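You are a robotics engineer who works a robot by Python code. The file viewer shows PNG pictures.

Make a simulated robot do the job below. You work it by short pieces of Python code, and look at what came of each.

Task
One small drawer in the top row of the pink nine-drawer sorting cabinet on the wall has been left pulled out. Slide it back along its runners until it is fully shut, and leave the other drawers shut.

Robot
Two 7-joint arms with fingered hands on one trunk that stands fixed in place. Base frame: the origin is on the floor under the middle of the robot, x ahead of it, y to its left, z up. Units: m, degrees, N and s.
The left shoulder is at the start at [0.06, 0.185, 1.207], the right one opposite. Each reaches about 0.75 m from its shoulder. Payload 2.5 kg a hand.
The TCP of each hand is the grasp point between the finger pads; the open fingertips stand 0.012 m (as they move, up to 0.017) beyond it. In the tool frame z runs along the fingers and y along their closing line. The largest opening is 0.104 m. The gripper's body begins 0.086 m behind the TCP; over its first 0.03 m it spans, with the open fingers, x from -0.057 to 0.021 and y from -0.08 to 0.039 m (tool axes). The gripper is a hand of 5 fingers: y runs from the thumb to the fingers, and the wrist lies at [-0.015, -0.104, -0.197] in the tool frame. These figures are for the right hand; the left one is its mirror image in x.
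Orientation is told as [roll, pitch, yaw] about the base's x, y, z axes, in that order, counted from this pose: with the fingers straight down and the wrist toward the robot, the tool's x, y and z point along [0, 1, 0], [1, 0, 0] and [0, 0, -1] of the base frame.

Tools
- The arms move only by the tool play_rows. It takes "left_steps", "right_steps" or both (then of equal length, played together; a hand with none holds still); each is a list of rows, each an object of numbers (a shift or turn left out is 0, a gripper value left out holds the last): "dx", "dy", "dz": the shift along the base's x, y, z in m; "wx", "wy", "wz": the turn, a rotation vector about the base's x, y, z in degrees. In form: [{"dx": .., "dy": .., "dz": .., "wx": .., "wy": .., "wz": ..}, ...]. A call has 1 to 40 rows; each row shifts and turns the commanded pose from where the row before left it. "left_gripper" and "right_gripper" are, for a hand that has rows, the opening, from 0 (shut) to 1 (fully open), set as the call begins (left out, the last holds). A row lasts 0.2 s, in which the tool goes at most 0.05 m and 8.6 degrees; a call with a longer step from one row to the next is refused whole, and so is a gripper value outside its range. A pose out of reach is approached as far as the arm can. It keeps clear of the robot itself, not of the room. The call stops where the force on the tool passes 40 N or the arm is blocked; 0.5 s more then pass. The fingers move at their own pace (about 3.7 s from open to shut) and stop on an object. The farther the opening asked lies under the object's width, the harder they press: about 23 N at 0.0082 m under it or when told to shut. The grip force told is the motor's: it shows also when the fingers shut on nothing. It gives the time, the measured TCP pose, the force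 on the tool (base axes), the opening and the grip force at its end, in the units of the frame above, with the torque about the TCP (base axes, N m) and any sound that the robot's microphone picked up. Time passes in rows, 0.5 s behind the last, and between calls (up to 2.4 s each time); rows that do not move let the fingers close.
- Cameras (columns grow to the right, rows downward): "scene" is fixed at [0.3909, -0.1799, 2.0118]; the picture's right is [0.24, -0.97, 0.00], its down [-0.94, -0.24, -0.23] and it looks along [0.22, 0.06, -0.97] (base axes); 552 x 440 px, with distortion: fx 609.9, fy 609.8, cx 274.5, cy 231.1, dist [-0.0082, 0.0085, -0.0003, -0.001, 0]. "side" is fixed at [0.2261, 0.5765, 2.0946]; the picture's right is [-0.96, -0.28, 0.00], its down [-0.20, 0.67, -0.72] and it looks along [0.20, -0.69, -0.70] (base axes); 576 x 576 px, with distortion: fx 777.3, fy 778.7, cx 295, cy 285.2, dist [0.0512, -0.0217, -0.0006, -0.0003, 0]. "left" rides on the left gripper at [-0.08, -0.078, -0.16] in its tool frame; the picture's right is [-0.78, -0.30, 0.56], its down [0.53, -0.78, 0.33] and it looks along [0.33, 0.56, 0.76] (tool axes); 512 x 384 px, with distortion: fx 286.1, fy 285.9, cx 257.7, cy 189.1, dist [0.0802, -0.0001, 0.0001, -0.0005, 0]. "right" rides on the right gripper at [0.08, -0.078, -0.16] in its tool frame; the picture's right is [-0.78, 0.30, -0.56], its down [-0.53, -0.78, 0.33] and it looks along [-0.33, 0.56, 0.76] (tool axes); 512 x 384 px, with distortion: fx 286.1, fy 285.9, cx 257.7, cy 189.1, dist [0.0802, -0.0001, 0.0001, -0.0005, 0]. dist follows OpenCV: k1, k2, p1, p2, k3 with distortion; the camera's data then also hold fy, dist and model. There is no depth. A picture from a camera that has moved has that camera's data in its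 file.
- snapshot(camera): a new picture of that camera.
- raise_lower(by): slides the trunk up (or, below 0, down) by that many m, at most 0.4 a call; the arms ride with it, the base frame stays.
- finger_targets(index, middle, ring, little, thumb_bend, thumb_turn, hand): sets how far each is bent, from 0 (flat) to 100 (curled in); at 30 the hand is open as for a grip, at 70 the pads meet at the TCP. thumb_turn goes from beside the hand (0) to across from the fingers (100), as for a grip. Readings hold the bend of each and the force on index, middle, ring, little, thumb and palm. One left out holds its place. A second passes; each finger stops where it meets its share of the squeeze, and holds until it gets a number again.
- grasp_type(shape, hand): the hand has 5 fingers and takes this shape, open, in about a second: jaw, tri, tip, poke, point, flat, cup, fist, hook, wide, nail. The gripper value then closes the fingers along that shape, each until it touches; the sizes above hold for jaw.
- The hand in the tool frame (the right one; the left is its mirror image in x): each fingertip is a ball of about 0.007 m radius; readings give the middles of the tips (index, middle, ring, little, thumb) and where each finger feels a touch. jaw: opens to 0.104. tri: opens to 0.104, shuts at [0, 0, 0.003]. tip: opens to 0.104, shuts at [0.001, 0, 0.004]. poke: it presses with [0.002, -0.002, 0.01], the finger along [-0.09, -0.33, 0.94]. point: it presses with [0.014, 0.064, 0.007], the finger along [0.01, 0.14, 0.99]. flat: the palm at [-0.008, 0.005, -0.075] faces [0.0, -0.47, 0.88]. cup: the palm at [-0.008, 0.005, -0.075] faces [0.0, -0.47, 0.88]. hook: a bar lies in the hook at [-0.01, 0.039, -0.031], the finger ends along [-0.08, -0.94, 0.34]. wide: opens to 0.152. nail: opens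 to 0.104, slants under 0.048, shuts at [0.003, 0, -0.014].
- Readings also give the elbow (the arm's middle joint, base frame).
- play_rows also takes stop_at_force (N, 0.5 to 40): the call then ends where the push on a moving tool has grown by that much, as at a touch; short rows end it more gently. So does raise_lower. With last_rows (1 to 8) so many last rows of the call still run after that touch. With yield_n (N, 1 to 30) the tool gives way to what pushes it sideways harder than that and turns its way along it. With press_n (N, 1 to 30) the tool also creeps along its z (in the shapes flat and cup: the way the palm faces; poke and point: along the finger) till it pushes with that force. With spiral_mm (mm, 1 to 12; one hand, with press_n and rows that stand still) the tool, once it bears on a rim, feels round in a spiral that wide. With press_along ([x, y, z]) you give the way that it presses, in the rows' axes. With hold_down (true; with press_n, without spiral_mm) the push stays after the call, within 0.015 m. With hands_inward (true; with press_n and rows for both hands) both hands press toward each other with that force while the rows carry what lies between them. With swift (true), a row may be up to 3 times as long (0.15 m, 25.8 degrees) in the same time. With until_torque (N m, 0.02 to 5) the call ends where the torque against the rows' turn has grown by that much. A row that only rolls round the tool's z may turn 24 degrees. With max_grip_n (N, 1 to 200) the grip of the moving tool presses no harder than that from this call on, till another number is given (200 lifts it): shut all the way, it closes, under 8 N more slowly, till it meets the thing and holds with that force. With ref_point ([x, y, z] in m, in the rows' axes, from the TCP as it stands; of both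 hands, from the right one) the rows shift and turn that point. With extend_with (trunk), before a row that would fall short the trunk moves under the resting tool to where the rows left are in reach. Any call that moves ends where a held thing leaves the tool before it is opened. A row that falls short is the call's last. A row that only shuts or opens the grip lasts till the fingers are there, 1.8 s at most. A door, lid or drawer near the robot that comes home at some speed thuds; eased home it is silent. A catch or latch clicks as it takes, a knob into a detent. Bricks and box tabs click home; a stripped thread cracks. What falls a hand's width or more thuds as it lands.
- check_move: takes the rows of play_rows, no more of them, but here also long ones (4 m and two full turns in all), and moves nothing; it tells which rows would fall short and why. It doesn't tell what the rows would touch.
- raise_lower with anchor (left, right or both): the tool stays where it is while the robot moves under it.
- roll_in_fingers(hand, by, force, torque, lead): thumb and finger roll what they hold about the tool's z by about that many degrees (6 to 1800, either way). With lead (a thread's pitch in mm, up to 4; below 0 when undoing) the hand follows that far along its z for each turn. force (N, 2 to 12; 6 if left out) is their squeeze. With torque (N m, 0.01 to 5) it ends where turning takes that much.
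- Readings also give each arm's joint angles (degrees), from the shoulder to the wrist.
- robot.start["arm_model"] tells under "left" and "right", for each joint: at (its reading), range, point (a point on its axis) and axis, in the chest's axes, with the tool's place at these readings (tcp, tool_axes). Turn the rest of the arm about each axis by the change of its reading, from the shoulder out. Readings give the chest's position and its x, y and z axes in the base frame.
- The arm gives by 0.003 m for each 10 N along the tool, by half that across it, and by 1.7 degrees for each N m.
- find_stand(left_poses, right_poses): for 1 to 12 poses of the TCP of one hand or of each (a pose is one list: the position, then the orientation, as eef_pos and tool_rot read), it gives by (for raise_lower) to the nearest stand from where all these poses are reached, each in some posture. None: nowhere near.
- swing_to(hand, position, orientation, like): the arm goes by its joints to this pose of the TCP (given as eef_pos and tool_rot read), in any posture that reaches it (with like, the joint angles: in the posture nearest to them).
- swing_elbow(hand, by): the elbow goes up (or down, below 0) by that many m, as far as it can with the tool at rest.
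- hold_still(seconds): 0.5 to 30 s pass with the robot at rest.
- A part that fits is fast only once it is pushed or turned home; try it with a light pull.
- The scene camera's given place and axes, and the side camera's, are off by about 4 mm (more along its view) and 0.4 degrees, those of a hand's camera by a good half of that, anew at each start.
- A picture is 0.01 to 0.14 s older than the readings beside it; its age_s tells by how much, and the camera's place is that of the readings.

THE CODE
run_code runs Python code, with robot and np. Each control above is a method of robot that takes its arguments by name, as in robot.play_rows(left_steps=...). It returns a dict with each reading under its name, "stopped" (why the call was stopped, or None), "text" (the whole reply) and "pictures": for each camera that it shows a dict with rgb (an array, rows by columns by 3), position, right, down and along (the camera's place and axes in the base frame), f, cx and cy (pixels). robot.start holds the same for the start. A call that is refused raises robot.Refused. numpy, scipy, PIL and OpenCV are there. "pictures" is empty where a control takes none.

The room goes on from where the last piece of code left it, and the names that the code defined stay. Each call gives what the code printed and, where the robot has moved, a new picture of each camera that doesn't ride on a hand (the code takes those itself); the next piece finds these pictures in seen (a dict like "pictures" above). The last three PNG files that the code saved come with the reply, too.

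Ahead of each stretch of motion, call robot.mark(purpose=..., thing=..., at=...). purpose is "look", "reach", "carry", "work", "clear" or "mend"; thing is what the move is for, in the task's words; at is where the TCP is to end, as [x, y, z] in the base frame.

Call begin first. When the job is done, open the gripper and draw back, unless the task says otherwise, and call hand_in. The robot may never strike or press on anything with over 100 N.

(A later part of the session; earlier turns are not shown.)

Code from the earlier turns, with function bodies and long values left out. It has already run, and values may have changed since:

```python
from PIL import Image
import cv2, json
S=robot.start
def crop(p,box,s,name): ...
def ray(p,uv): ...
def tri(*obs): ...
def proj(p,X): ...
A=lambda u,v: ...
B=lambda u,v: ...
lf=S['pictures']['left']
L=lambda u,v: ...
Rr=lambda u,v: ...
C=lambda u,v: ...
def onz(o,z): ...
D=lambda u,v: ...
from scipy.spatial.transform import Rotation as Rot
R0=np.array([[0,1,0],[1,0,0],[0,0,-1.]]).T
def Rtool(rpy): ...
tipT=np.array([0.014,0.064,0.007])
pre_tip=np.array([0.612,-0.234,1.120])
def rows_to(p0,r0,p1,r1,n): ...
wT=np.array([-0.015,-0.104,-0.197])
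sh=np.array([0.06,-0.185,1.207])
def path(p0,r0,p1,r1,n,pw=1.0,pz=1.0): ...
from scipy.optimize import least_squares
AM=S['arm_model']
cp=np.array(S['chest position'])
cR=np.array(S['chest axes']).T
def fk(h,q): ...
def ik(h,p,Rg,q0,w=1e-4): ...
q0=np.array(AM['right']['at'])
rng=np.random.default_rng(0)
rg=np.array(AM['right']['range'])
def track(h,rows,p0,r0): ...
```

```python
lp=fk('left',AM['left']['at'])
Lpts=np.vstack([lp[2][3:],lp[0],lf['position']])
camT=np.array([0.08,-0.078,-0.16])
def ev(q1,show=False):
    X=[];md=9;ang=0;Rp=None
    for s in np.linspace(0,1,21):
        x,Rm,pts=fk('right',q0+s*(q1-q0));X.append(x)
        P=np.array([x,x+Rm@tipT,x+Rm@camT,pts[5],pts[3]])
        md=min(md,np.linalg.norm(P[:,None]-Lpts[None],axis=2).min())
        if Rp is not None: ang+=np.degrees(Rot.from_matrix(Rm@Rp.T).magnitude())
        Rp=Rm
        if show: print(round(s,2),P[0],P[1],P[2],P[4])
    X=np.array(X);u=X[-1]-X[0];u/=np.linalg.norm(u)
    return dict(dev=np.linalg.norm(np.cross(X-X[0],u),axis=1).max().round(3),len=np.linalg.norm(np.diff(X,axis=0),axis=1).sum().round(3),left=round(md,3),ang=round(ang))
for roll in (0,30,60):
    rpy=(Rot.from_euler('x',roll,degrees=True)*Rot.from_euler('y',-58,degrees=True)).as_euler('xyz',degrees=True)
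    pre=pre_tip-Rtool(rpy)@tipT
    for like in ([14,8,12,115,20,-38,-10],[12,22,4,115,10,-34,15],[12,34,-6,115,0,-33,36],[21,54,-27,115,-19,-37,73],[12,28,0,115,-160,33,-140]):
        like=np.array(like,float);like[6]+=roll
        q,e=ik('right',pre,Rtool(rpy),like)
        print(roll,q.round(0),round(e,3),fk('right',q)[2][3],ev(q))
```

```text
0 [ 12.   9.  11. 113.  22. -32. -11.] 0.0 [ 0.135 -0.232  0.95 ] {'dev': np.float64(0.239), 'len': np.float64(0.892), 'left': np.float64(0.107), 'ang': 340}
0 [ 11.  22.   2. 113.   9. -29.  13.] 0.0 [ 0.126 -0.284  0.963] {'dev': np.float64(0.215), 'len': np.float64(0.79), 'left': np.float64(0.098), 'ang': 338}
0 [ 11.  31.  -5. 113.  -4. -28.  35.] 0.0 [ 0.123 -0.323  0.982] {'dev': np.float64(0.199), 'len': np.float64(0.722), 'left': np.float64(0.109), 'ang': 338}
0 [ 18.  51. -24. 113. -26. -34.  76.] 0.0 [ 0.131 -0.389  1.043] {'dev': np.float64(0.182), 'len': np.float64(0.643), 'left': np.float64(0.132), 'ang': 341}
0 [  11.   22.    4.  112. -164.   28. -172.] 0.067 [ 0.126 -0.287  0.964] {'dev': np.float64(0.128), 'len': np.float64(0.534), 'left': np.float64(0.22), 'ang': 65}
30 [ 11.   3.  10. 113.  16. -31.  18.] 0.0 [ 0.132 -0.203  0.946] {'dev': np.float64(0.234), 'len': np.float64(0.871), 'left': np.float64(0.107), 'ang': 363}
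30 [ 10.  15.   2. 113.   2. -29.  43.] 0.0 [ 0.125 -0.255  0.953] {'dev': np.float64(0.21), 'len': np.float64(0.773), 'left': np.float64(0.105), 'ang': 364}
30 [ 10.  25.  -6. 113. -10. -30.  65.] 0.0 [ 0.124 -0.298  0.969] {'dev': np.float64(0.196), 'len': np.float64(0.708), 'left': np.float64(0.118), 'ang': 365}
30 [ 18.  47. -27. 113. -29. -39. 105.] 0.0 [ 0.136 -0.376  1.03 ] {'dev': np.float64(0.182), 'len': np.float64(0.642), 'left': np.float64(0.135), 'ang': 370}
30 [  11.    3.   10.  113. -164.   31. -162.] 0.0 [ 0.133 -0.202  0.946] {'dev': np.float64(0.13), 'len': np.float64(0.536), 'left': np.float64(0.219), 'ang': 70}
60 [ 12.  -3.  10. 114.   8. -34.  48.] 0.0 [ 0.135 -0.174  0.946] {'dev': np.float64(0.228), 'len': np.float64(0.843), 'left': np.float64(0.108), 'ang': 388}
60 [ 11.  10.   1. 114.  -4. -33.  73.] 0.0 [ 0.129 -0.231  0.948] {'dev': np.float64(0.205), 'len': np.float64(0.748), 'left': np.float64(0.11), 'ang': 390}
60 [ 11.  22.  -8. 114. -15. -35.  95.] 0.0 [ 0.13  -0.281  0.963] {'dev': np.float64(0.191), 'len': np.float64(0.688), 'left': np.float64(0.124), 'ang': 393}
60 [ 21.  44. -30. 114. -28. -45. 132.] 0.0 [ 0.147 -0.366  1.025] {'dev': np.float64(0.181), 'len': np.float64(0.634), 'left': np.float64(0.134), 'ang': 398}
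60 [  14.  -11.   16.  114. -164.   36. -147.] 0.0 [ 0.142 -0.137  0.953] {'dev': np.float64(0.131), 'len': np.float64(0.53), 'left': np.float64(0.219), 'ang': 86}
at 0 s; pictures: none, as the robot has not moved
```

```python
from scipy.optimize import minimize
fing=np.array([0.01,0.14,0.99])
def ikm(p,Rg,qi):
    def f(q):
        x,Rm,pts=fk('right',q)
        m=np.minimum(q-rg[:,0],rg[:,1]-q)
        return np.r_[(x-p)*30,Rot.from_matrix(Rm@Rg.T).as_rotvec()*8,0.002*np.maximum(0,30-m),3*max(0,pts[3][1]+0.27)]
    r=least_squares(f,qi);q=r.x
    return q,np.minimum(q-rg[:,0],rg[:,1]-q).min()
res=[]
for yaw in (-25,-12,0,12,25):
  for th in (40,50,60):
    for roll in (0,25,50):
        Rb=Rot.from_euler('z',yaw,degrees=True)*Rot.from_euler('y',-th,degrees=True)
        ax=Rb.as_matrix()@R0@(-wT/np.linalg.norm(wT))
        Rb=Rot.from_rotvec(ax*roll,degrees=True)*Rb
        rpy=Rb.as_euler('xyz',degrees=True);Rg=Rtool(rpy)
        pre=pre_tip-Rg@tipT
        q,m=ikm(pre,Rg,np.array([11,22,4,112,-150,35,-150.]))
        q2,m2=ikm(pre+[0.115,0,0],Rg,q)
        print(yaw,th,roll,'f',(Rg@fing).round(2),q.round(0),q2.round(0),round(m),round(m2))
```

```text
-25 40 0 f [ 0.68 -0.31 -0.67] [ 113.   42. -127.  117. -161.   87.  -64.] [ 107.   29. -127.   82. -156.   66.  -69.] 3 8
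-25 40 25 f [ 0.74 -0.17 -0.66] [ 114.   36. -128.  114. -153.   89.  -37.] [ 106.   24. -126.   78. -150.   69.  -46.] 11 14
-25 40 50 f [ 0.81 -0.06 -0.59] [ 114.   33. -125.  110. -146.   89.  -14.] [ 103.   22. -119.   73. -146.   71.  -28.] 18 18
-25 50 0 f [ 0.77 -0.35 -0.53] [ 113.   35. -139.  116. -170.   93.  -51.] [ 105.   25. -134.   81. -167.   71.  -55.] -6 -3
-25 50 25 f [ 0.83 -0.21 -0.52] [ 113.   30. -138.  113. -162.   94.  -25.] [ 103.   21. -131.   77. -161.   73.  -34.] 2 3
-25 50 50 f [ 0.89 -0.1  -0.45] [ 112.   27. -135.  110. -155.   94.   -2.] [  98.   21. -121.   73. -160.   75.  -19.] 9 4
-25 60 0 f [ 0.84 -0.38 -0.37] [ 113.   22. -153.  111. -171.  100.  -34.] [ 100.   21. -139.   76. -176.   77.  -46.] -7 -12
-25 60 25 f [ 0.9  -0.24 -0.36] [ 110.   21. -149.  108. -166.  100.  -12.] [  94.   21. -129.   72. -176.   78.  -29.] -2 -12
-25 60 50 f [ 0.95 -0.12 -0.29] [ 108.   21. -142.  106. -162.  100.    8.] [  90.   20. -119.   68. -175.   78.  -13.] 2 -11
-12 40 0 f [ 0.73 -0.14 -0.67] [ 107.   59. -119.  121. -172.   69.  -77.] [ 105.   41. -121.   87. -166.   51.  -75.] -8 -2
-12 40 25 f [ 0.75  0.   -0.66] [ 109.   53. -122.  120. -167.   75.  -50.] [ 106.   37. -123.   86. -160.   55.  -50.] -3 4
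-12 40 50 f [ 0.8   0.12 -0.59] [ 112.   48. -122.  118. -159.   77.  -24.] [ 107.   33. -123.   84. -152.   58.  -29.] 5 12
-12 50 0 f [ 0.83 -0.17 -0.53] [  17.   19.   -7.  119. -195.   53. -150.] [  39.   20.  -18.   86. -198.   42. -139.] -31 -34
-12 50 25 f [ 0.86 -0.02 -0.52] [ 106.   50. -129.  119. -183.   80.  -38.] [ 103.   34. -130.   85. -176.   60.  -34.] -19 -12
-12 50 50 f [ 0.89  0.11 -0.45] [ 108.   45. -129.  118. -174.   83.  -13.] [ 104.   30. -129.   84. -168.   62.  -13.] -10 -4
-12 60 0 f [ 0.91 -0.18 -0.37] [  12.   18.   -8.  114. -210.   36. -137.] [  36.   19.  -20.   81. -221.   30. -117.] -46 -57
-12 60 25 f [ 0.93 -0.04 -0.36] [  14.   19.  -14.  114. -217.   45. -105.] [ 102.   26. -142.   80. -184.   68.  -15.] -53 -20
-12 60 50 f [ 0.95  0.09 -0.29] [ 109.   35. -144.  114. -182.   90.    5.] [ 102.   24. -139.   79. -178.   67.    4.] -18 -14
0 40 0 f [ 0.74  0.01 -0.67] [  25.   46.  -13.  118. -162.   56. -144.] [  53.   41.  -38.   84. -161.   41. -142.] 2 3
0 40 25 f [ 0.74  0.16 -0.66] [  32.   51.  -26.  120. -168.   62. -107.] [  74.   48.  -74.   86. -164.   44.  -88.] -4 0
0 40 50 f [ 0.76  0.29 -0.59] [  93.   64. -100.  120. -164.   62.  -45.] [ 104.   43. -117.   87. -158.   43.  -38.] 0 6
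0 50 0 f [ 0.85  0.01 -0.53] [  15.   32.   -3.  117. -171.   42. -155.] [  39.   29.  -18.   84. -171.   30. -154.] -7 -7
0 50 25 f [ 0.84  0.16 -0.52] [  15.   18.    1.  119. -175.   50. -142.] [  37.   19.  -10.   86. -177.   37. -137.] -11 -13
0 50 50 f [ 0.85  0.29 -0.45] [  18.   19.   -4.  120. -181.   57. -111.] [  39.   20.  -15.   87. -182.   44. -105.] -17 -18
0 60 0 f [ 0.93  0.01 -0.37] [  10.   21.    2.  112. -172.   25. -167.] [  34.   19.   -7.   78. -172.   14. -167.] -8 -8
0 60 25 f [ 0.92  0.16 -0.36] [  10.   17.    0.  113. -183.   30. -135.] [  34.   17.   -9.   80. -190.   19. -127.] -19 -26
0 60 50 f [ 0.91  0.29 -0.29] [  12.   18.   -5.  116. -191.   38. -103.] [  35.   18.  -16.   82. -197.   28.  -91.] -27 -33
12 40 0 f [ 0.73  0.16 -0.67] [  32.   65.  -26.  110. -142.   33. -145.] [  79.   54.  -80.   75. -134.   15. -142.] 22 30
12 40 25 f [ 0.69  0.31 -0.66] [  22.   41.   -3.  114. -145.   54. -142.] [  56.   45.  -42.   80. -140.   34. -134.] 19 24
12 40 50 f [ 0.68  0.44 -0.59] [  28.   49.  -15.  117. -150.   57. -103.] [  66.   49.  -59.   83. -144.   37.  -94.] 14 20
12 50 0 f [ 0.83  0.19 -0.53] [  17.   53.  -12.  109. -151.   24. -152.] [  55.   48.  -49.   74. -145.   10. -150.] 13 19
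12 50 25 f [ 0.79  0.33 -0.52] [  14.   35.    1.  113. -149.   39. -147.] [  42.   36.  -24.   79. -146.   25. -146.] 15 18
12 50 50 f [ 0.77  0.46 -0.45] [  17.   18.    8.  116. -153.   54. -136.] [  39.   21.   -6.   83. -152.   39. -136.] 11 12
12 60 0 f [ 0.91  0.2  -0.37] [  12.   44.   -7.  104. -155.   10. -159.] [  46.   40.  -37.   68. -149.   -3. -158.] 9 14
12 60 25 f [ 0.86  0.35 -0.36] [  10.   31.    0.  108. -149.   21. -152.] [  39.   32.  -22.   74. -145.    8. -151.] 15 19
12 60 50 f [ 0.83  0.47 -0.29] [  11.   18.    7.  112. -150.   34. -139.] [  35.   19.   -5.   79. -145.   22. -144.] 14 19
25 40 0 f [ 0.67  0.32 -0.67] [  39.   68.  -32.   97.  -90.   24. -196.] [  59.   39.  -28.   56.  -90.   40. -223.] -24 -51
25 40 25 f [ 0.6   0.45 -0.66] [  57.   75.  -59.  103. -112.   17. -142.] [  64.   47.  -50.   65.  -90.   28. -182.] 30 -10
25 40 50 f [ 0.56  0.58 -0.59] [  26.   35.    6.  107. -127.   63. -142.] [  61.   46.  -43.   71. -108.   35. -142.] 30 30
25 50 0 f [ 0.76  0.37 -0.53] [  61.   75.  -72.   95. -135.   -8. -144.] [  89.   48. -110.   55. -134.  -25. -128.] 28 30
25 50 25 f [ 0.7   0.5  -0.52] [  33.   70.  -37.  101. -121.    6. -142.] [  48.   37.  -23.   64.  -90.   29. -201.] 30 -29
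25 50 50 f [ 0.65  0.62 -0.45] [  17.   41.    1.  107. -122.   40. -142.] [  64.   51.  -62.   71.  -90.   11. -149.] 30 23
25 60 0 f [ 0.84  0.4  -0.37] [  34.   66.  -44.   90. -140.  -16. -150.] [  74.   45.  -92.   47. -134.  -33. -137.] 22 30
25 60 25 f [ 0.77  0.53 -0.36] [  25.   63.  -32.   97. -128.   -6. -142.] [  69.   48.  -82.   58. -131.  -22. -122.] 30 33
25 60 50 f [ 0.7   0.65 -0.29] [  14.   49.  -10.  103. -116.   13. -142.] [  72.   51.  -86.   66. -109.  -15. -118.] 30 54
at 0 s; pictures: none, as the robot has not moved
```

```python
yaw,th,roll=15,60,15
Rb=Rot.from_euler('z',yaw,degrees=True)*Rot.from_euler('y',-th,degrees=True)
ax=Rb.as_matrix()@R0@(-wT/np.linalg.norm(wT))
Rb=Rot.from_rotvec(ax*roll,degrees=True)*Rb
rpy=Rb.as_euler('xyz',degrees=True);Rg=Rtool(rpy)
pre_tip=np.array([0.605,-0.234,1.121])
pre=pre_tip-Rg@tipT
q1,m=ikm(pre,Rg,np.array([11,22,4,112,-150,35,-150.]))
print(rpy,pre,q1,m,Rg@fing)
print(ev(q1,True))
# fist box corners relative to the fingertip
for c in ([-0.058,0.041,-0.012],[-0.045,0.03,-0.025],[-0.011,0.041,-0.012],[-0.028,0.02,-0.012]):
    print(Rg@(np.array(c)-tipT))
```

```text
[ 27.33  -55.814  -8.862] [ 0.567 -0.244  1.068] [   9.662   43.21    -5.486  105.856 -146.965   11.739 -152.481] 17.035493644624296 [ 0.864  0.334 -0.376]
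0.0 [ 0.226 -0.227  1.322] [ 0.29  -0.214  1.315] [ 0.148 -0.147  1.482] [ 0.003 -0.401  1.358]
0.05 [ 0.255 -0.237  1.324] [ 0.32  -0.223  1.322] [ 0.167 -0.168  1.483] [ 0.013 -0.413  1.344]
0.1 [ 0.284 -0.248  1.324] [ 0.348 -0.235  1.327] [ 0.185 -0.189  1.481] [ 0.022 -0.423  1.33 ]
0.15 [ 0.312 -0.261  1.322] [ 0.376 -0.248  1.33 ] [ 0.204 -0.209  1.476] [ 0.031 -0.431  1.314]
0.2 [ 0.339 -0.273  1.318] [ 0.402 -0.261  1.331] [ 0.222 -0.227  1.468] [ 0.04  -0.439  1.298]
0.25 [ 0.365 -0.286  1.312] [ 0.428 -0.276  1.329] [ 0.241 -0.245  1.457] [ 0.049 -0.445  1.281]
0.3 [ 0.39  -0.299  1.304] [ 0.452 -0.29   1.324] [ 0.258 -0.261  1.443] [ 0.057 -0.449  1.263]
0.35 [ 0.414 -0.311  1.294] [ 0.475 -0.304  1.317] [ 0.276 -0.275  1.427] [ 0.065 -0.452  1.245]
0.4 [ 0.436 -0.322  1.281] [ 0.496 -0.316  1.308] [ 0.292 -0.287  1.408] [ 0.072 -0.454  1.227]
0.45 [ 0.457 -0.331  1.266] [ 0.516 -0.326  1.296] [ 0.308 -0.296  1.387] [ 0.079 -0.455  1.208]
0.5 [ 0.476 -0.338  1.25 ] [ 0.533 -0.335  1.282] [ 0.322 -0.302  1.364] [ 0.085 -0.454  1.189]
0.55 [ 0.494 -0.343  1.232] [ 0.55  -0.34   1.267] [ 0.335 -0.306  1.339] [ 0.091 -0.451  1.17 ]
0.6 [ 0.51  -0.345  1.213] [ 0.564 -0.343  1.25 ] [ 0.347 -0.307  1.313] [ 0.096 -0.447  1.151]
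0.65 [ 0.524 -0.344  1.193] [ 0.576 -0.342  1.232] [ 0.357 -0.306  1.287] [ 0.101 -0.442  1.132]
0.7 [ 0.536 -0.34   1.173] [ 0.587 -0.338  1.214] [ 0.365 -0.301  1.259] [ 0.104 -0.435  1.113]
0.75 [ 0.546 -0.332  1.153] [ 0.595 -0.329  1.196] [ 0.372 -0.293  1.232] [ 0.108 -0.427  1.095]
0.8 [ 0.554 -0.321  1.133] [ 0.602 -0.318  1.179] [ 0.377 -0.283  1.205] [ 0.11  -0.418  1.078]
0.85 [ 0.561 -0.307  1.114] [ 0.606 -0.302  1.162] [ 0.38  -0.27   1.178] [ 0.112 -0.407  1.061]
0.9 [ 0.565 -0.289  1.097] [ 0.608 -0.283  1.147] [ 0.381 -0.254  1.152] [ 0.113 -0.395  1.044]
0.95 [ 0.567 -0.268  1.082] [ 0.608 -0.26   1.133] [ 0.38  -0.237  1.127] [ 0.113 -0.382  1.029]
1.0 [ 0.567 -0.244  1.068] [ 0.605 -0.234  1.121] [ 0.377 -0.217  1.104] [ 0.113 -0.368  1.014]
{'dev': np.float64(0.136), 'len': np.float64(0.541), 'left': np.float64(0.213), 'ang': 67}
[-0.011 -0.072 -0.028]
[-0.03  -0.063 -0.027]
[-0.022 -0.028 -0.016]
[-0.03  -0.042 -0.038]
at 0 s; pictures: none, as the robot has not moved
```

```python
robot.mark(purpose="reach",thing="the pulled-out drawer in the top row of the pink cabinet",at=pre.round(4).tolist())
r=robot.grasp_type(shape="point",hand="right")
r=robot.swing_to(hand="right",position=pre.round(4).tolist(),orientation=rpy.round(2).tolist(),like=q1.round(1).tolist())
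print(r['text'])
s=robot.snapshot(camera="right");rt2=s['pictures']['right']
crop(rt2,(0,0,512,384),2,'a.png')
print(robot.check_move(right_steps=[{'dx':0.01}]*13)['text'])
```

```text
time: 7.2
left_eef_pos: [0.4903, 0.0096, 1.2866]
left_tool_rot: [0.1, 0.1, 0.0]
left_wrist_force: [-1.5, 0.0, -0.6]
left_wrist_torque: [-0.02, -0.02, 0.01]
left_grip_width: 0.1035
left_grasp_force: 0.1
left_shape: jaw
left_bend: [30.0, 30.0, 30.0, 30.0, 30.0, 97.0]
left_finger forces: [0.0, 0.0, 0.1, 0.1, 0.0, 0.0]
left_fingertips: [[-0.0062, 0.0575, 0.0031], [0.011, 0.0589, 0.004], [0.0274, 0.0599, -0.0003], [0.0432, 0.0571, -0.0199], [0.0001, -0.0601, 0.0024]]
left_joint angles: [119.0, 11.1, -69.6, 69.6, 75.6, -104.6, 55.2]
left_elbow: [0.2903, 0.2215, 1.3447]
right_eef_pos: [0.5667, -0.2435, 1.0682]
right_tool_rot: [26.9, -55.8, -8.6]
right_wrist_force: [1.4, 0.0, -0.3]
right_wrist_torque: [0.0, 0.01, 0.02]
right_grip_width: 0.0959
right_grasp_force: 0.0
right_shape: point
right_bend: [29.0, 100.0, 100.0, 100.0, 99.0, 88.0]
right_finger forces: [0.0, 0.1, 0.1, 0.0, 0.1, 0.0]
right_fingertips: [[0.015, 0.0618, 0.0], [-0.0094, -0.0072, -0.0588], [-0.025, -0.0104, -0.0631], [-0.0368, -0.0098, -0.067], [0.0169, 0.0316, -0.0264]]
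right_joint angles: [11.5, 53.1, -14.8, 107.3, -14.6, -10.8, 83.1]
right_elbow: [0.1117, -0.3958, 1.0459]
trunk travel left (down, up): [-0.762, 0.088]
chest position: [0.0046, -0.0014, 1.2086]
chest axes: [[1.0, 0.0, -0.0036], [0.0, 1.0, 0.0014], [0.0036, -0.0014, 1.0]]
every row is in reach
right fingertips at the last pose, as now bent (base frame): [[0.728, -0.236, 1.123], [0.649, -0.273, 1.088], [0.647, -0.288, 1.085], [0.647, -0.301, 1.084], [0.689, -0.24, 1.111]]
at 7 s; pictures: scene, side, a.png
```

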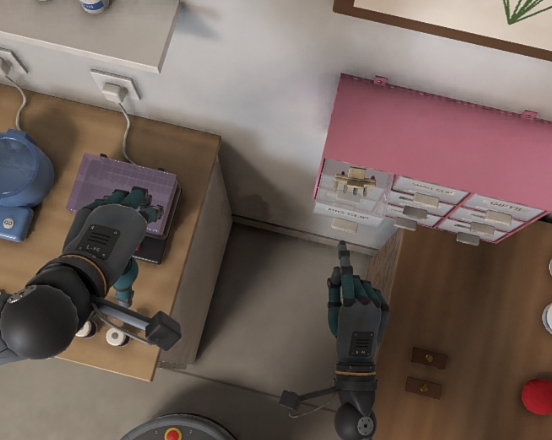

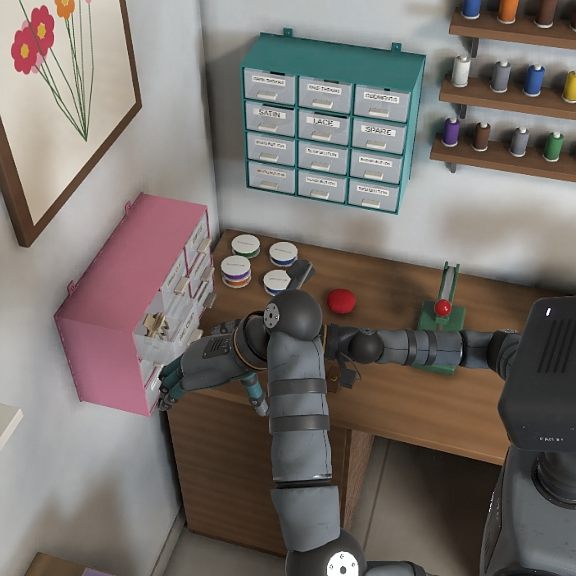

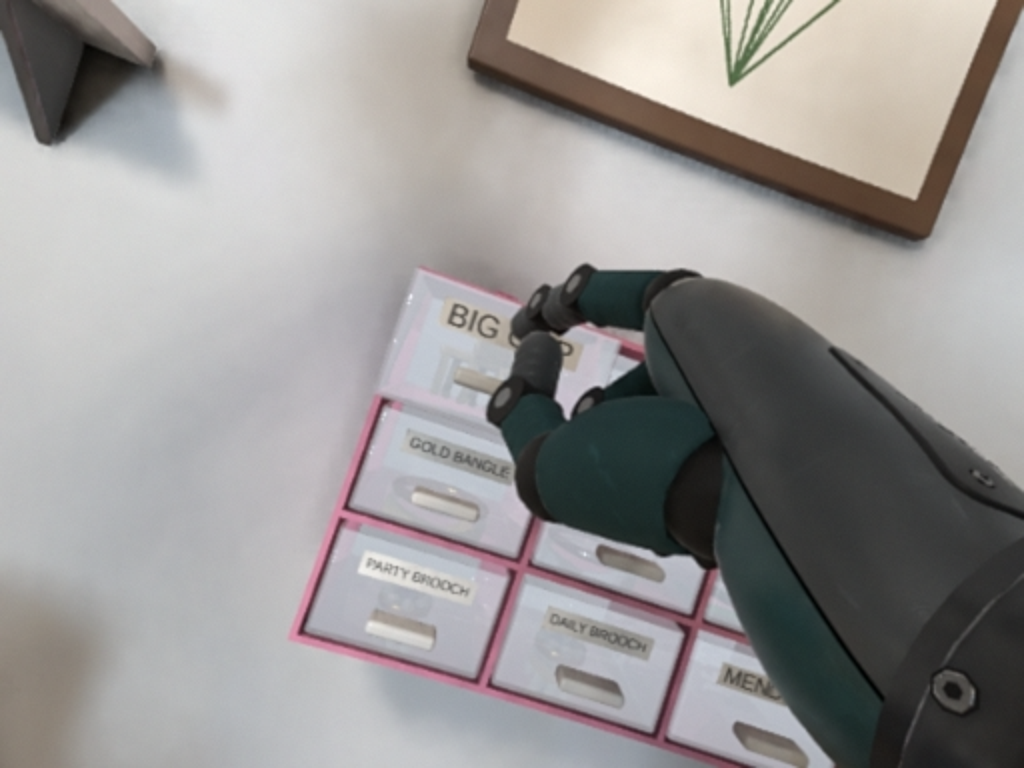

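```python
def onx(o,x):
    p,d=ray(*o);return (p+d*(x-p[0])/d[0]).round(4)
E=lambda u,v:(rt2,(u/2-.5,v/2-.5))
for n,uv,x in (('tl',(417,272),.652),('bl',(375,392),.652),('tr',(620,342),.652),('label tl',(446,298),.652),('label bl',(439,322),.652),('label br',(576,371),.652),('handle l top',(458,367),.631),('handle l bot',(454,381),.631),('cab tl',(420,265),.722),('cab bl',(289,638),.722)):
    print(n,onx(E(*uv),x))
print(tri(E(289,638),L(258,995),Rr(85,625)), tri(E(420,265),L(68,248),Rr(462,108)))
Rn=Rtool(r['right_tool_rot']);tipc=np.array(r['right_eef_pos'])+Rn@np.array(r['right_fingertips'][0]);print(tipc)
box=(175,120,335,240);im=np.array(Image.fromarray(rt2['rgb']).crop(box).resize((960,720),Image.BICUBIC))
for x in (tipc[0],0.652):
    u,v=(proj(rt2,[x,tipc[1],tipc[2]])[0]+.5-box[:2])*6;cv2.circle(im,(int(u),int(v)),6,(255,0,0),-1)
Image.fromarray(im).save('a.png')
crop(seen['scene'],(300,150,420,320),6,'b.png')
```

```text
tl [ 0.652 -0.183  1.136]
bl [ 0.652 -0.183  1.077]
tr [ 0.652 -0.286  1.138]
label tl [ 0.652 -0.2    1.129]
label bl [ 0.652 -0.201  1.118]
label br [ 0.652 -0.27   1.117]
handle l top [ 0.631 -0.216  1.101]
handle l bot [ 0.631 -0.216  1.095]
cab tl [ 0.722 -0.176  1.149]
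cab bl [ 0.722 -0.176  0.92 ]
(array([ 0.714, -0.176,  0.923]), [0.0013, 0.0011, 0.0021]) (array([ 0.71 , -0.177,  1.146]), [0.0009, 0.0025, 0.0032])
[ 0.597 -0.235  1.123]
at 7 s; pictures: a.png, b.png
```

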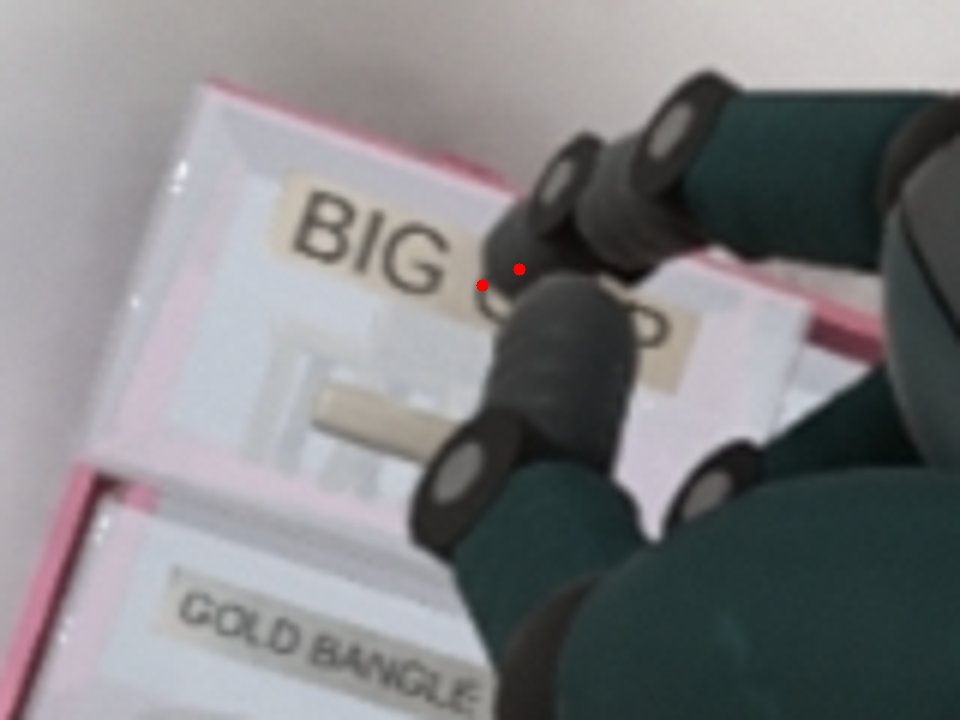

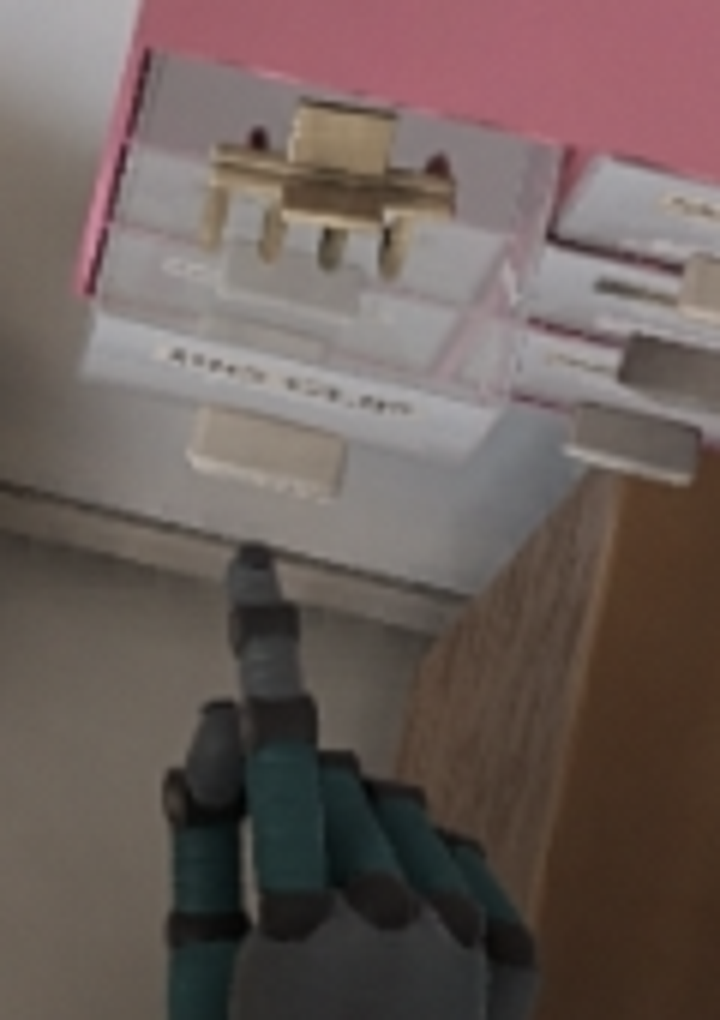

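```python
p=np.array(r['right_eef_pos'])
robot.mark(purpose="work",thing="the pulled-out drawer: slide it shut",at=(p+[0.116,0,-0.003]).round(4).tolist())
rows=[{'dx':0.005,'dz':-0.0005}]*6+[{'dx':0.005}]*14+[{'dx':0.003}]+[{'dx':0.0015}]*15
r=robot.play_rows(right_steps=rows,stop_at_force=6)
print('\n'.join(l for l in r['text'].split('\n') if not l.startswith('left')),r['stopped'])
rt3=robot.snapshot(camera="right")['pictures']['right'];crop(rt3,(130,80,370,300),4,'a.png')
sc3=robot.snapshot(camera="scene")['pictures']['scene'];crop(sc3,(300,130,480,270),6,'b.png')
lf3=robot.snapshot(camera="left")['pictures']['left'];crop(lf3,(382,0,512,130),7,'c.png')
```

```text
time: 14.0
right_eef_pos: [0.6798, -0.2446, 1.0656]
right_tool_rot: [27.2, -56.1, -8.8]
right_wrist_force: [-3.7, 1.4, 0.6]
right_wrist_torque: [0.0, -0.17, 0.0]
right_grip_width: 0.0959
right_grasp_force: 0.1
right_shape: point
right_bend: [30.0, 100.0, 100.0, 100.0, 99.0, 88.0]
right_finger forces: [2.8, 0.0, 0.0, 0.0, 0.1, 0.0]
right_fingertips: [[0.0126, 0.0625, -0.0002], [-0.0094, -0.0072, -0.0588], [-0.025, -0.0104, -0.0631], [-0.0368, -0.0098, -0.067], [0.0169, 0.0316, -0.0264]]
right_touch: [[0.0097, 0.0683, 0.0048], -, -, -, -]
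right_joint angles: [41.9, 41.3, -34.2, 73.3, -11.8, 0.4, 78.3]
right_elbow: [0.2109, -0.3573, 1.0605]
right joints allow a turn about the tool's z of: [170.0, -60.0]
trunk travel left (down, up): [-0.762, 0.088]
chest position: [0.0045, -0.0013, 1.2086]
chest axes: [[1.0, 0.0001, -0.0036], [-0.0001, 1.0, 0.0013], [0.0036, -0.0013, 1.0]]
stopped in row 32 (right hand): the force on the tool changed by as much as was asked; the commanded pose now lies on the row's line, as far along as the tool got stopped in row 32 (right hand): the force on the tool changed by as much as was asked; the commanded pose now lies on the row's line, as far along as the tool got
at 14 s; pictures: scene, side, a.png, b.png, c.png
```

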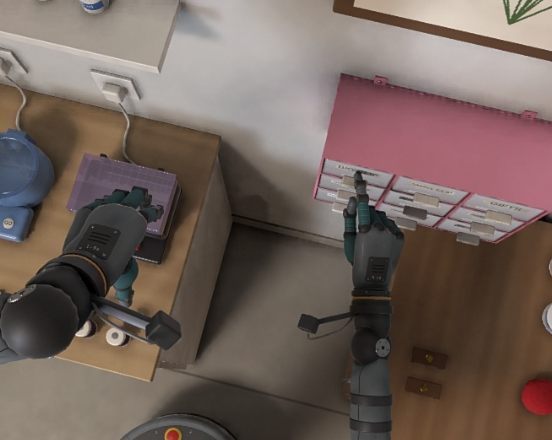

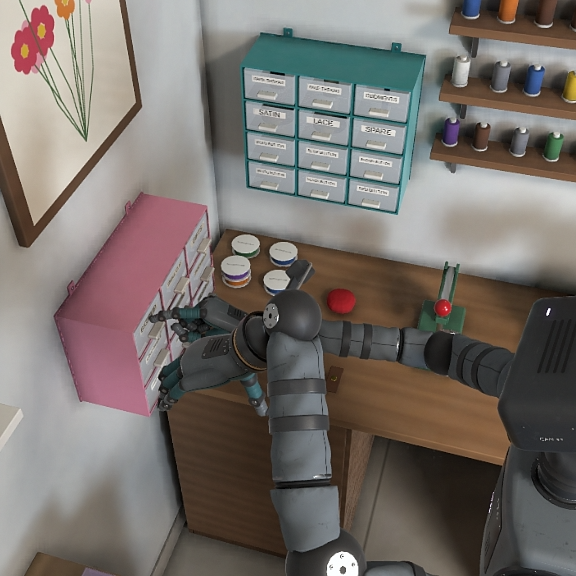

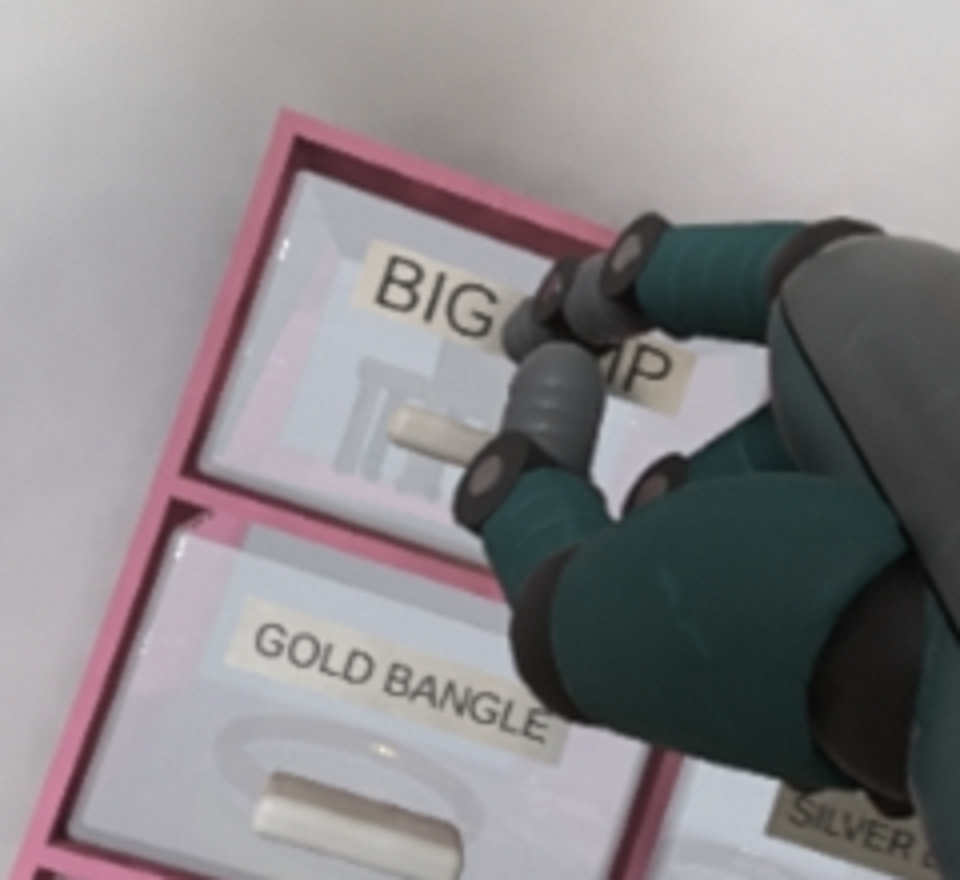

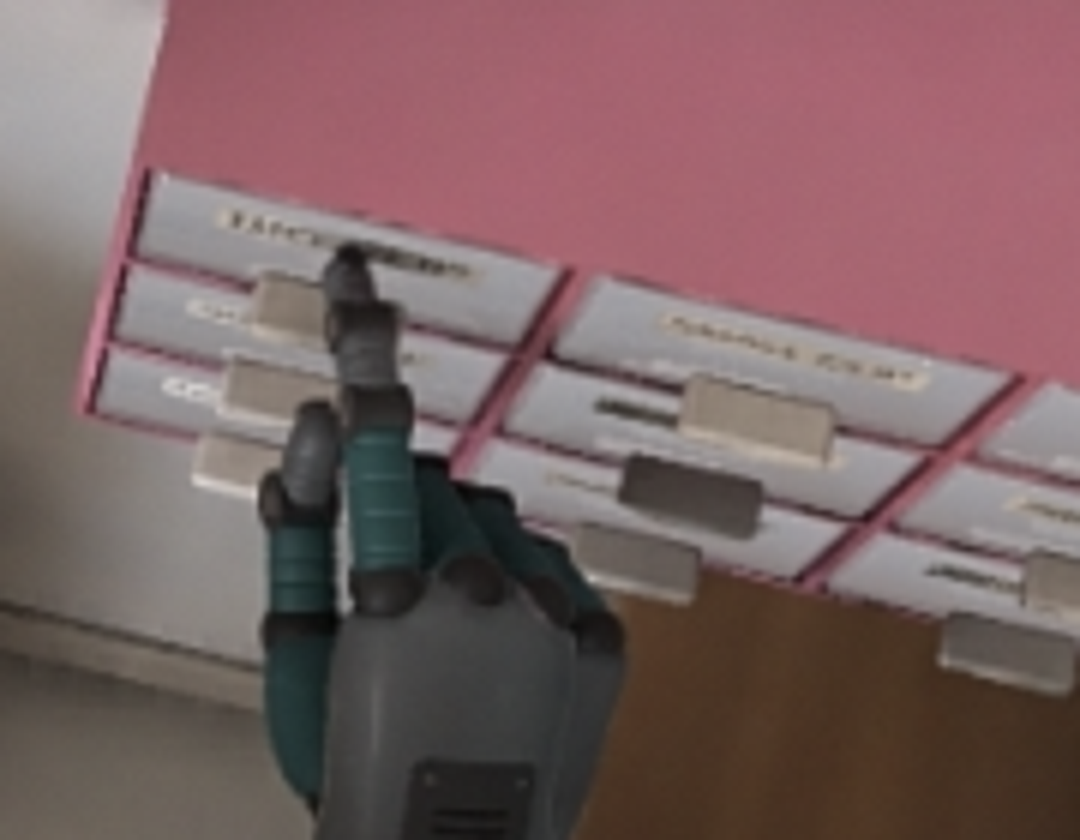

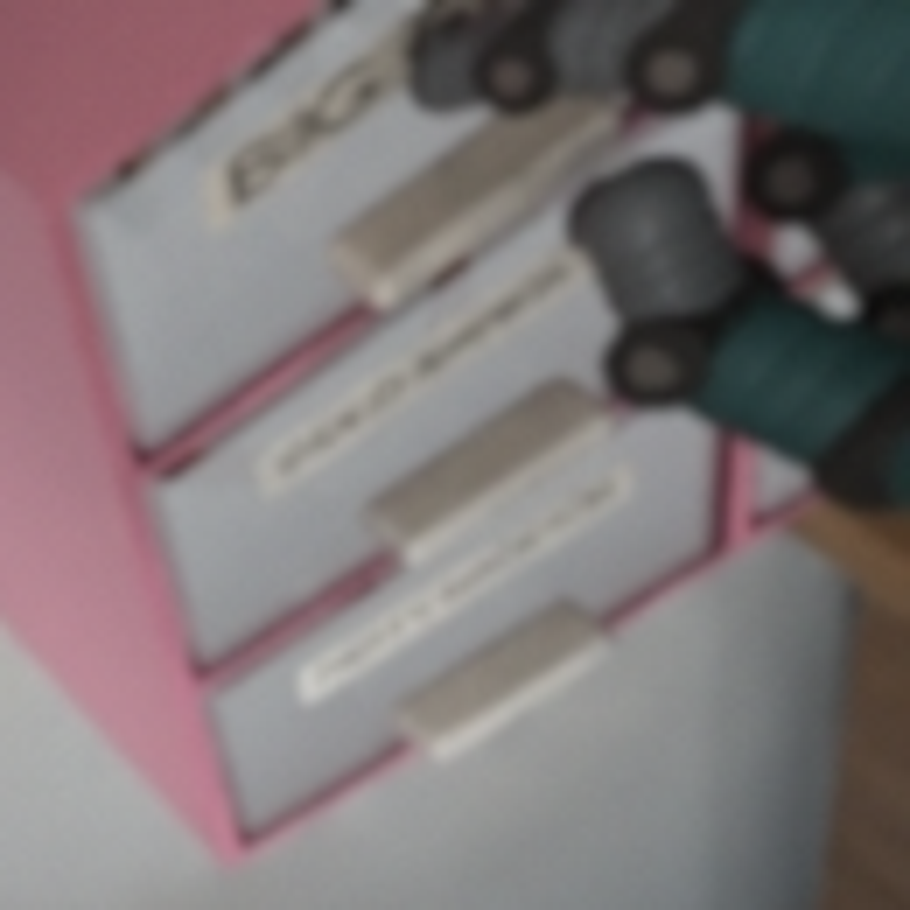

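```python
p=np.array(r['right_eef_pos'])
robot.mark(purpose="clear",thing="the shut drawer",at=(p+[-0.13,0,0]).round(4).tolist())
t=np.linspace(0,1,9);s=np.diff(3*t**2-2*t**3)
r=robot.play_rows(right_steps=[{'dx':float(-0.13*k)} for k in s],right_gripper=1)
print('\n'.join(l for l in r['text'].split('\n') if not l.startswith('left')),r['stopped'])
rt3=robot.snapshot(camera="right")['pictures']['right'];crop(rt3,(120,110,420,384),3,'a.png')
sc3=robot.snapshot(camera="scene")['pictures']['scene']
# top view rectified on the plane of the top row's handles, 4 px per mm
xs=np.arange(0.745,0.665,-0.00025);ys=np.arange(-0.17,-0.53,-0.00025)
G=np.array([[x,y,1.10] for x in xs for y in ys]);uv=proj(sc3,G).reshape(len(xs),len(ys),2).astype('float32')
Image.fromarray(cv2.remap(np.asarray(sc3['rgb']),uv[...,0],uv[...,1],cv2.INTER_CUBIC)).save('b.png')
sd3=robot.snapshot(camera="side")['pictures']['side'];crop(sd3,(110,195,240,420),5,'c.png')
```

```text
time: 16.1
right_eef_pos: [0.5514, -0.2456, 1.0643]
right_tool_rot: [27.0, -55.9, -8.8]
right_wrist_force: [-0.7, 0.6, 0.0]
right_wrist_torque: [-0.01, 0.0, -0.04]
right_grip_width: 0.0001
right_grasp_force: 0.0
right_shape: point
right_bend: [29.0, 100.0, 100.0, 100.0, 99.0, 88.0]
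right_finger forces: [0.0, 0.0, 0.1, 0.1, 0.0, 0.0]
right_fingertips: [[0.0126, 0.0634, -0.0007], [-0.0094, -0.0072, -0.0588], [-0.025, -0.0104, -0.0631], [-0.0368, -0.0098, -0.067], [0.0169, 0.0316, -0.0264]]
right_joint angles: [5.6, 52.3, -9.8, 110.4, -12.1, -10.5, 79.1]
right_elbow: [0.0971, -0.393, 1.0434]
right joints allow a turn about the tool's z of: [140.0, -280.0]
trunk travel left (down, up): [-0.762, 0.088]
chest position: [0.0045, -0.0014, 1.2086]
chest axes: [[1.0, 0.0, -0.0035], [0.0, 1.0, 0.0014], [0.0035, -0.0014, 1.0]] None
at 16 s; pictures: scene, side, a.png, b.png, c.png
```

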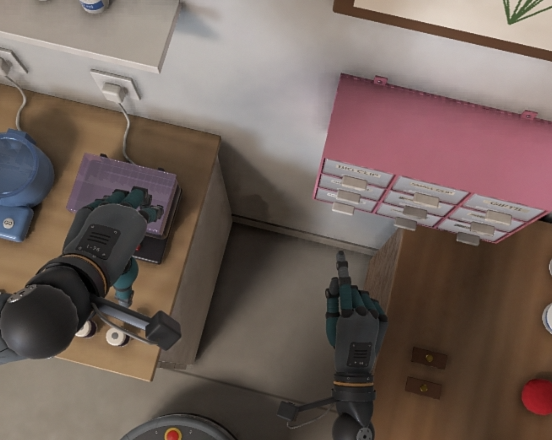

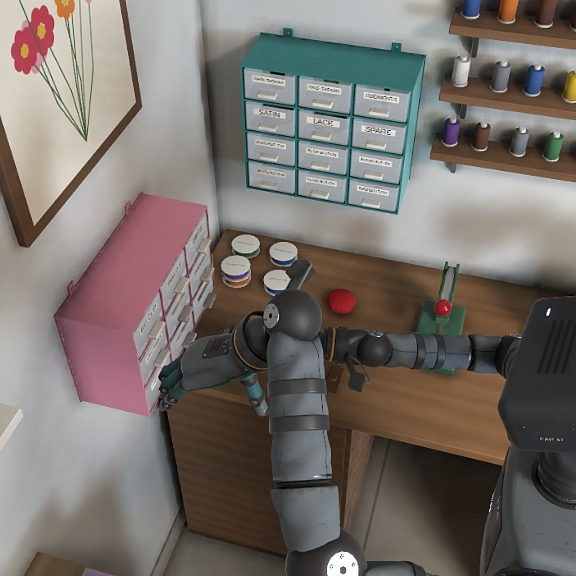

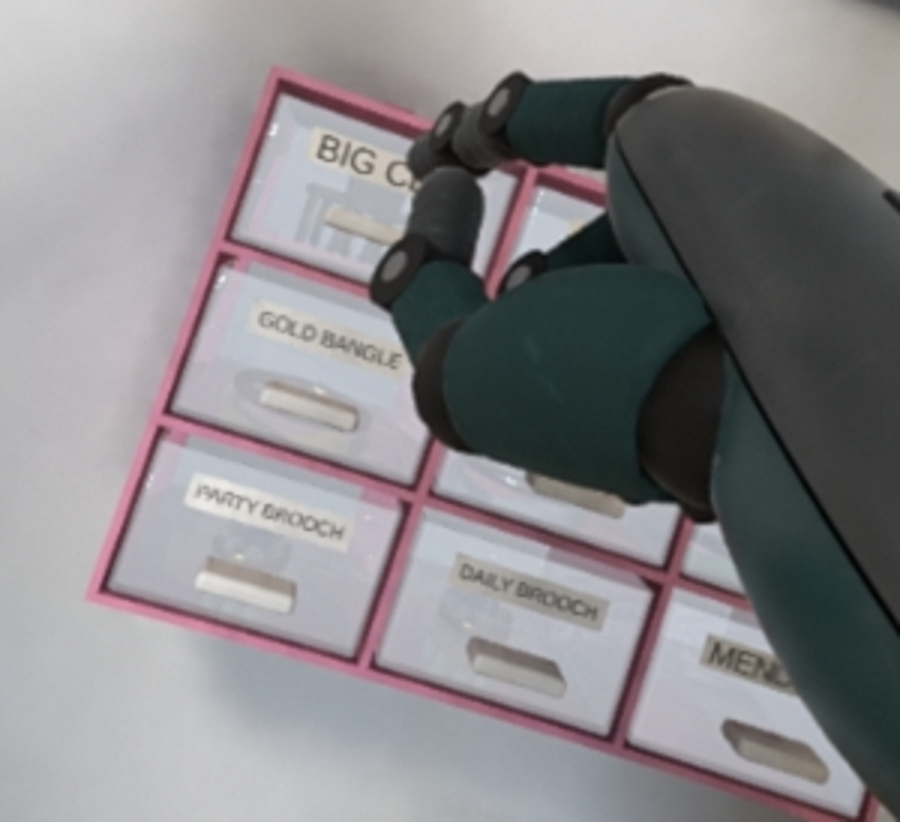

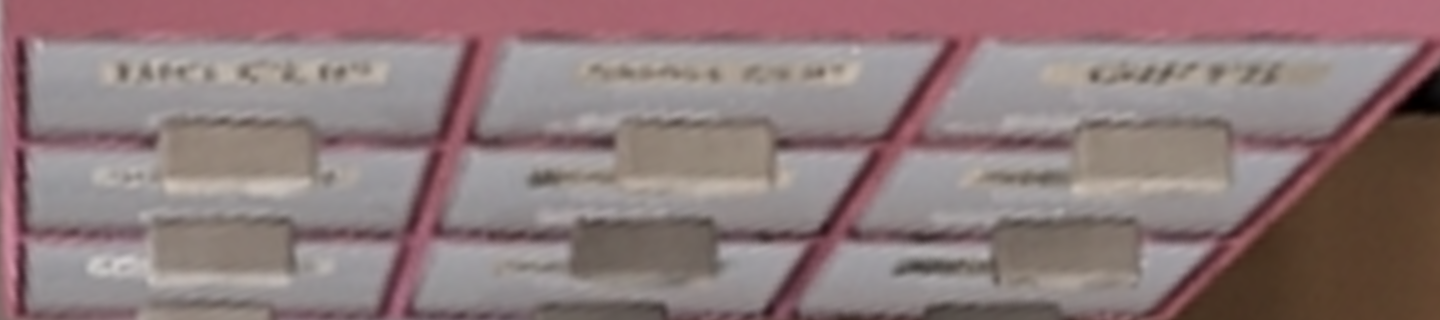

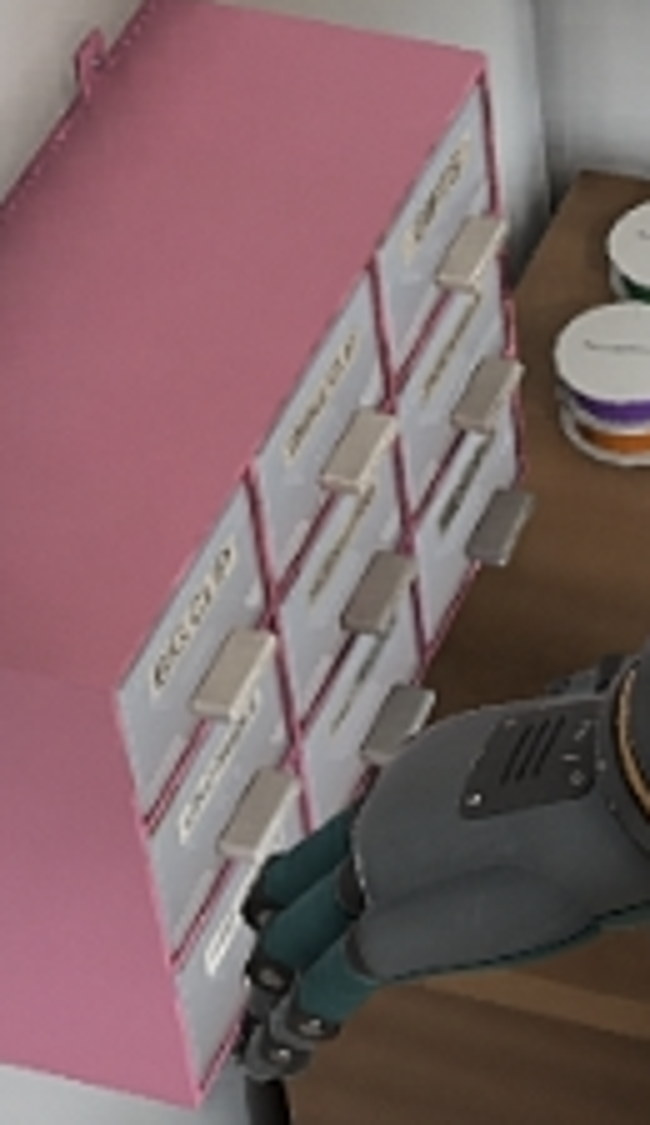

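```python
robot.mark(purpose="clear",thing="the shut drawer",at=list(map(float,r['right_eef_pos'])))
r=robot.grasp_type(shape="jaw",hand="right")
print('\n'.join(l for l in r['text'].split('\n') if not l.startswith('left')),r['stopped'])
```

```text
time: 17.0
right_eef_pos: [0.5534, -0.2457, 1.0638]
right_tool_rot: [27.0, -55.7, -8.7]
right_wrist_force: [0.8, 0.0, -0.4]
right_wrist_torque: [0.01, -0.03, 0.01]
right_grip_width: 0.0946
right_grasp_force: 0.1
right_shape: jaw
right_bend: [30.0, 37.0, 37.0, 41.0, 33.0, 97.0]
right_finger forces: [0.0, 0.0, 0.1, 0.0, 0.0, 0.0]
right_fingertips: [[0.0057, 0.058, 0.0027], [-0.0107, 0.0491, 0.0048], [-0.0273, 0.0497, 0.0019], [-0.0441, 0.0471, -0.0142], [0.0022, -0.0533, 0.0031]]
right_joint angles: [5.7, 52.2, -9.9, 110.2, -12.1, -10.3, 79.1]
right_elbow: [0.0971, -0.393, 1.0434]
trunk travel left (down, up): [-0.762, 0.088]
chest position: [0.0046, -0.0015, 1.2086]
chest axes: [[1.0, 0.0, -0.0036], [0.0, 1.0, 0.0015], [0.0036, -0.0015, 1.0]] None
at 17 s; pictures: scene, side
```

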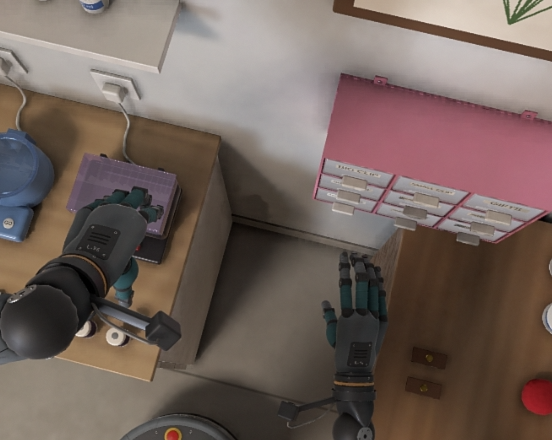

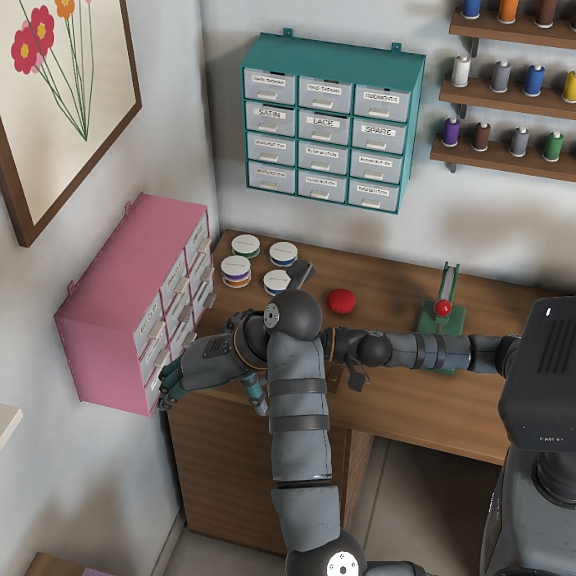

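Request:
hand_in()

```text
Handed in.
```

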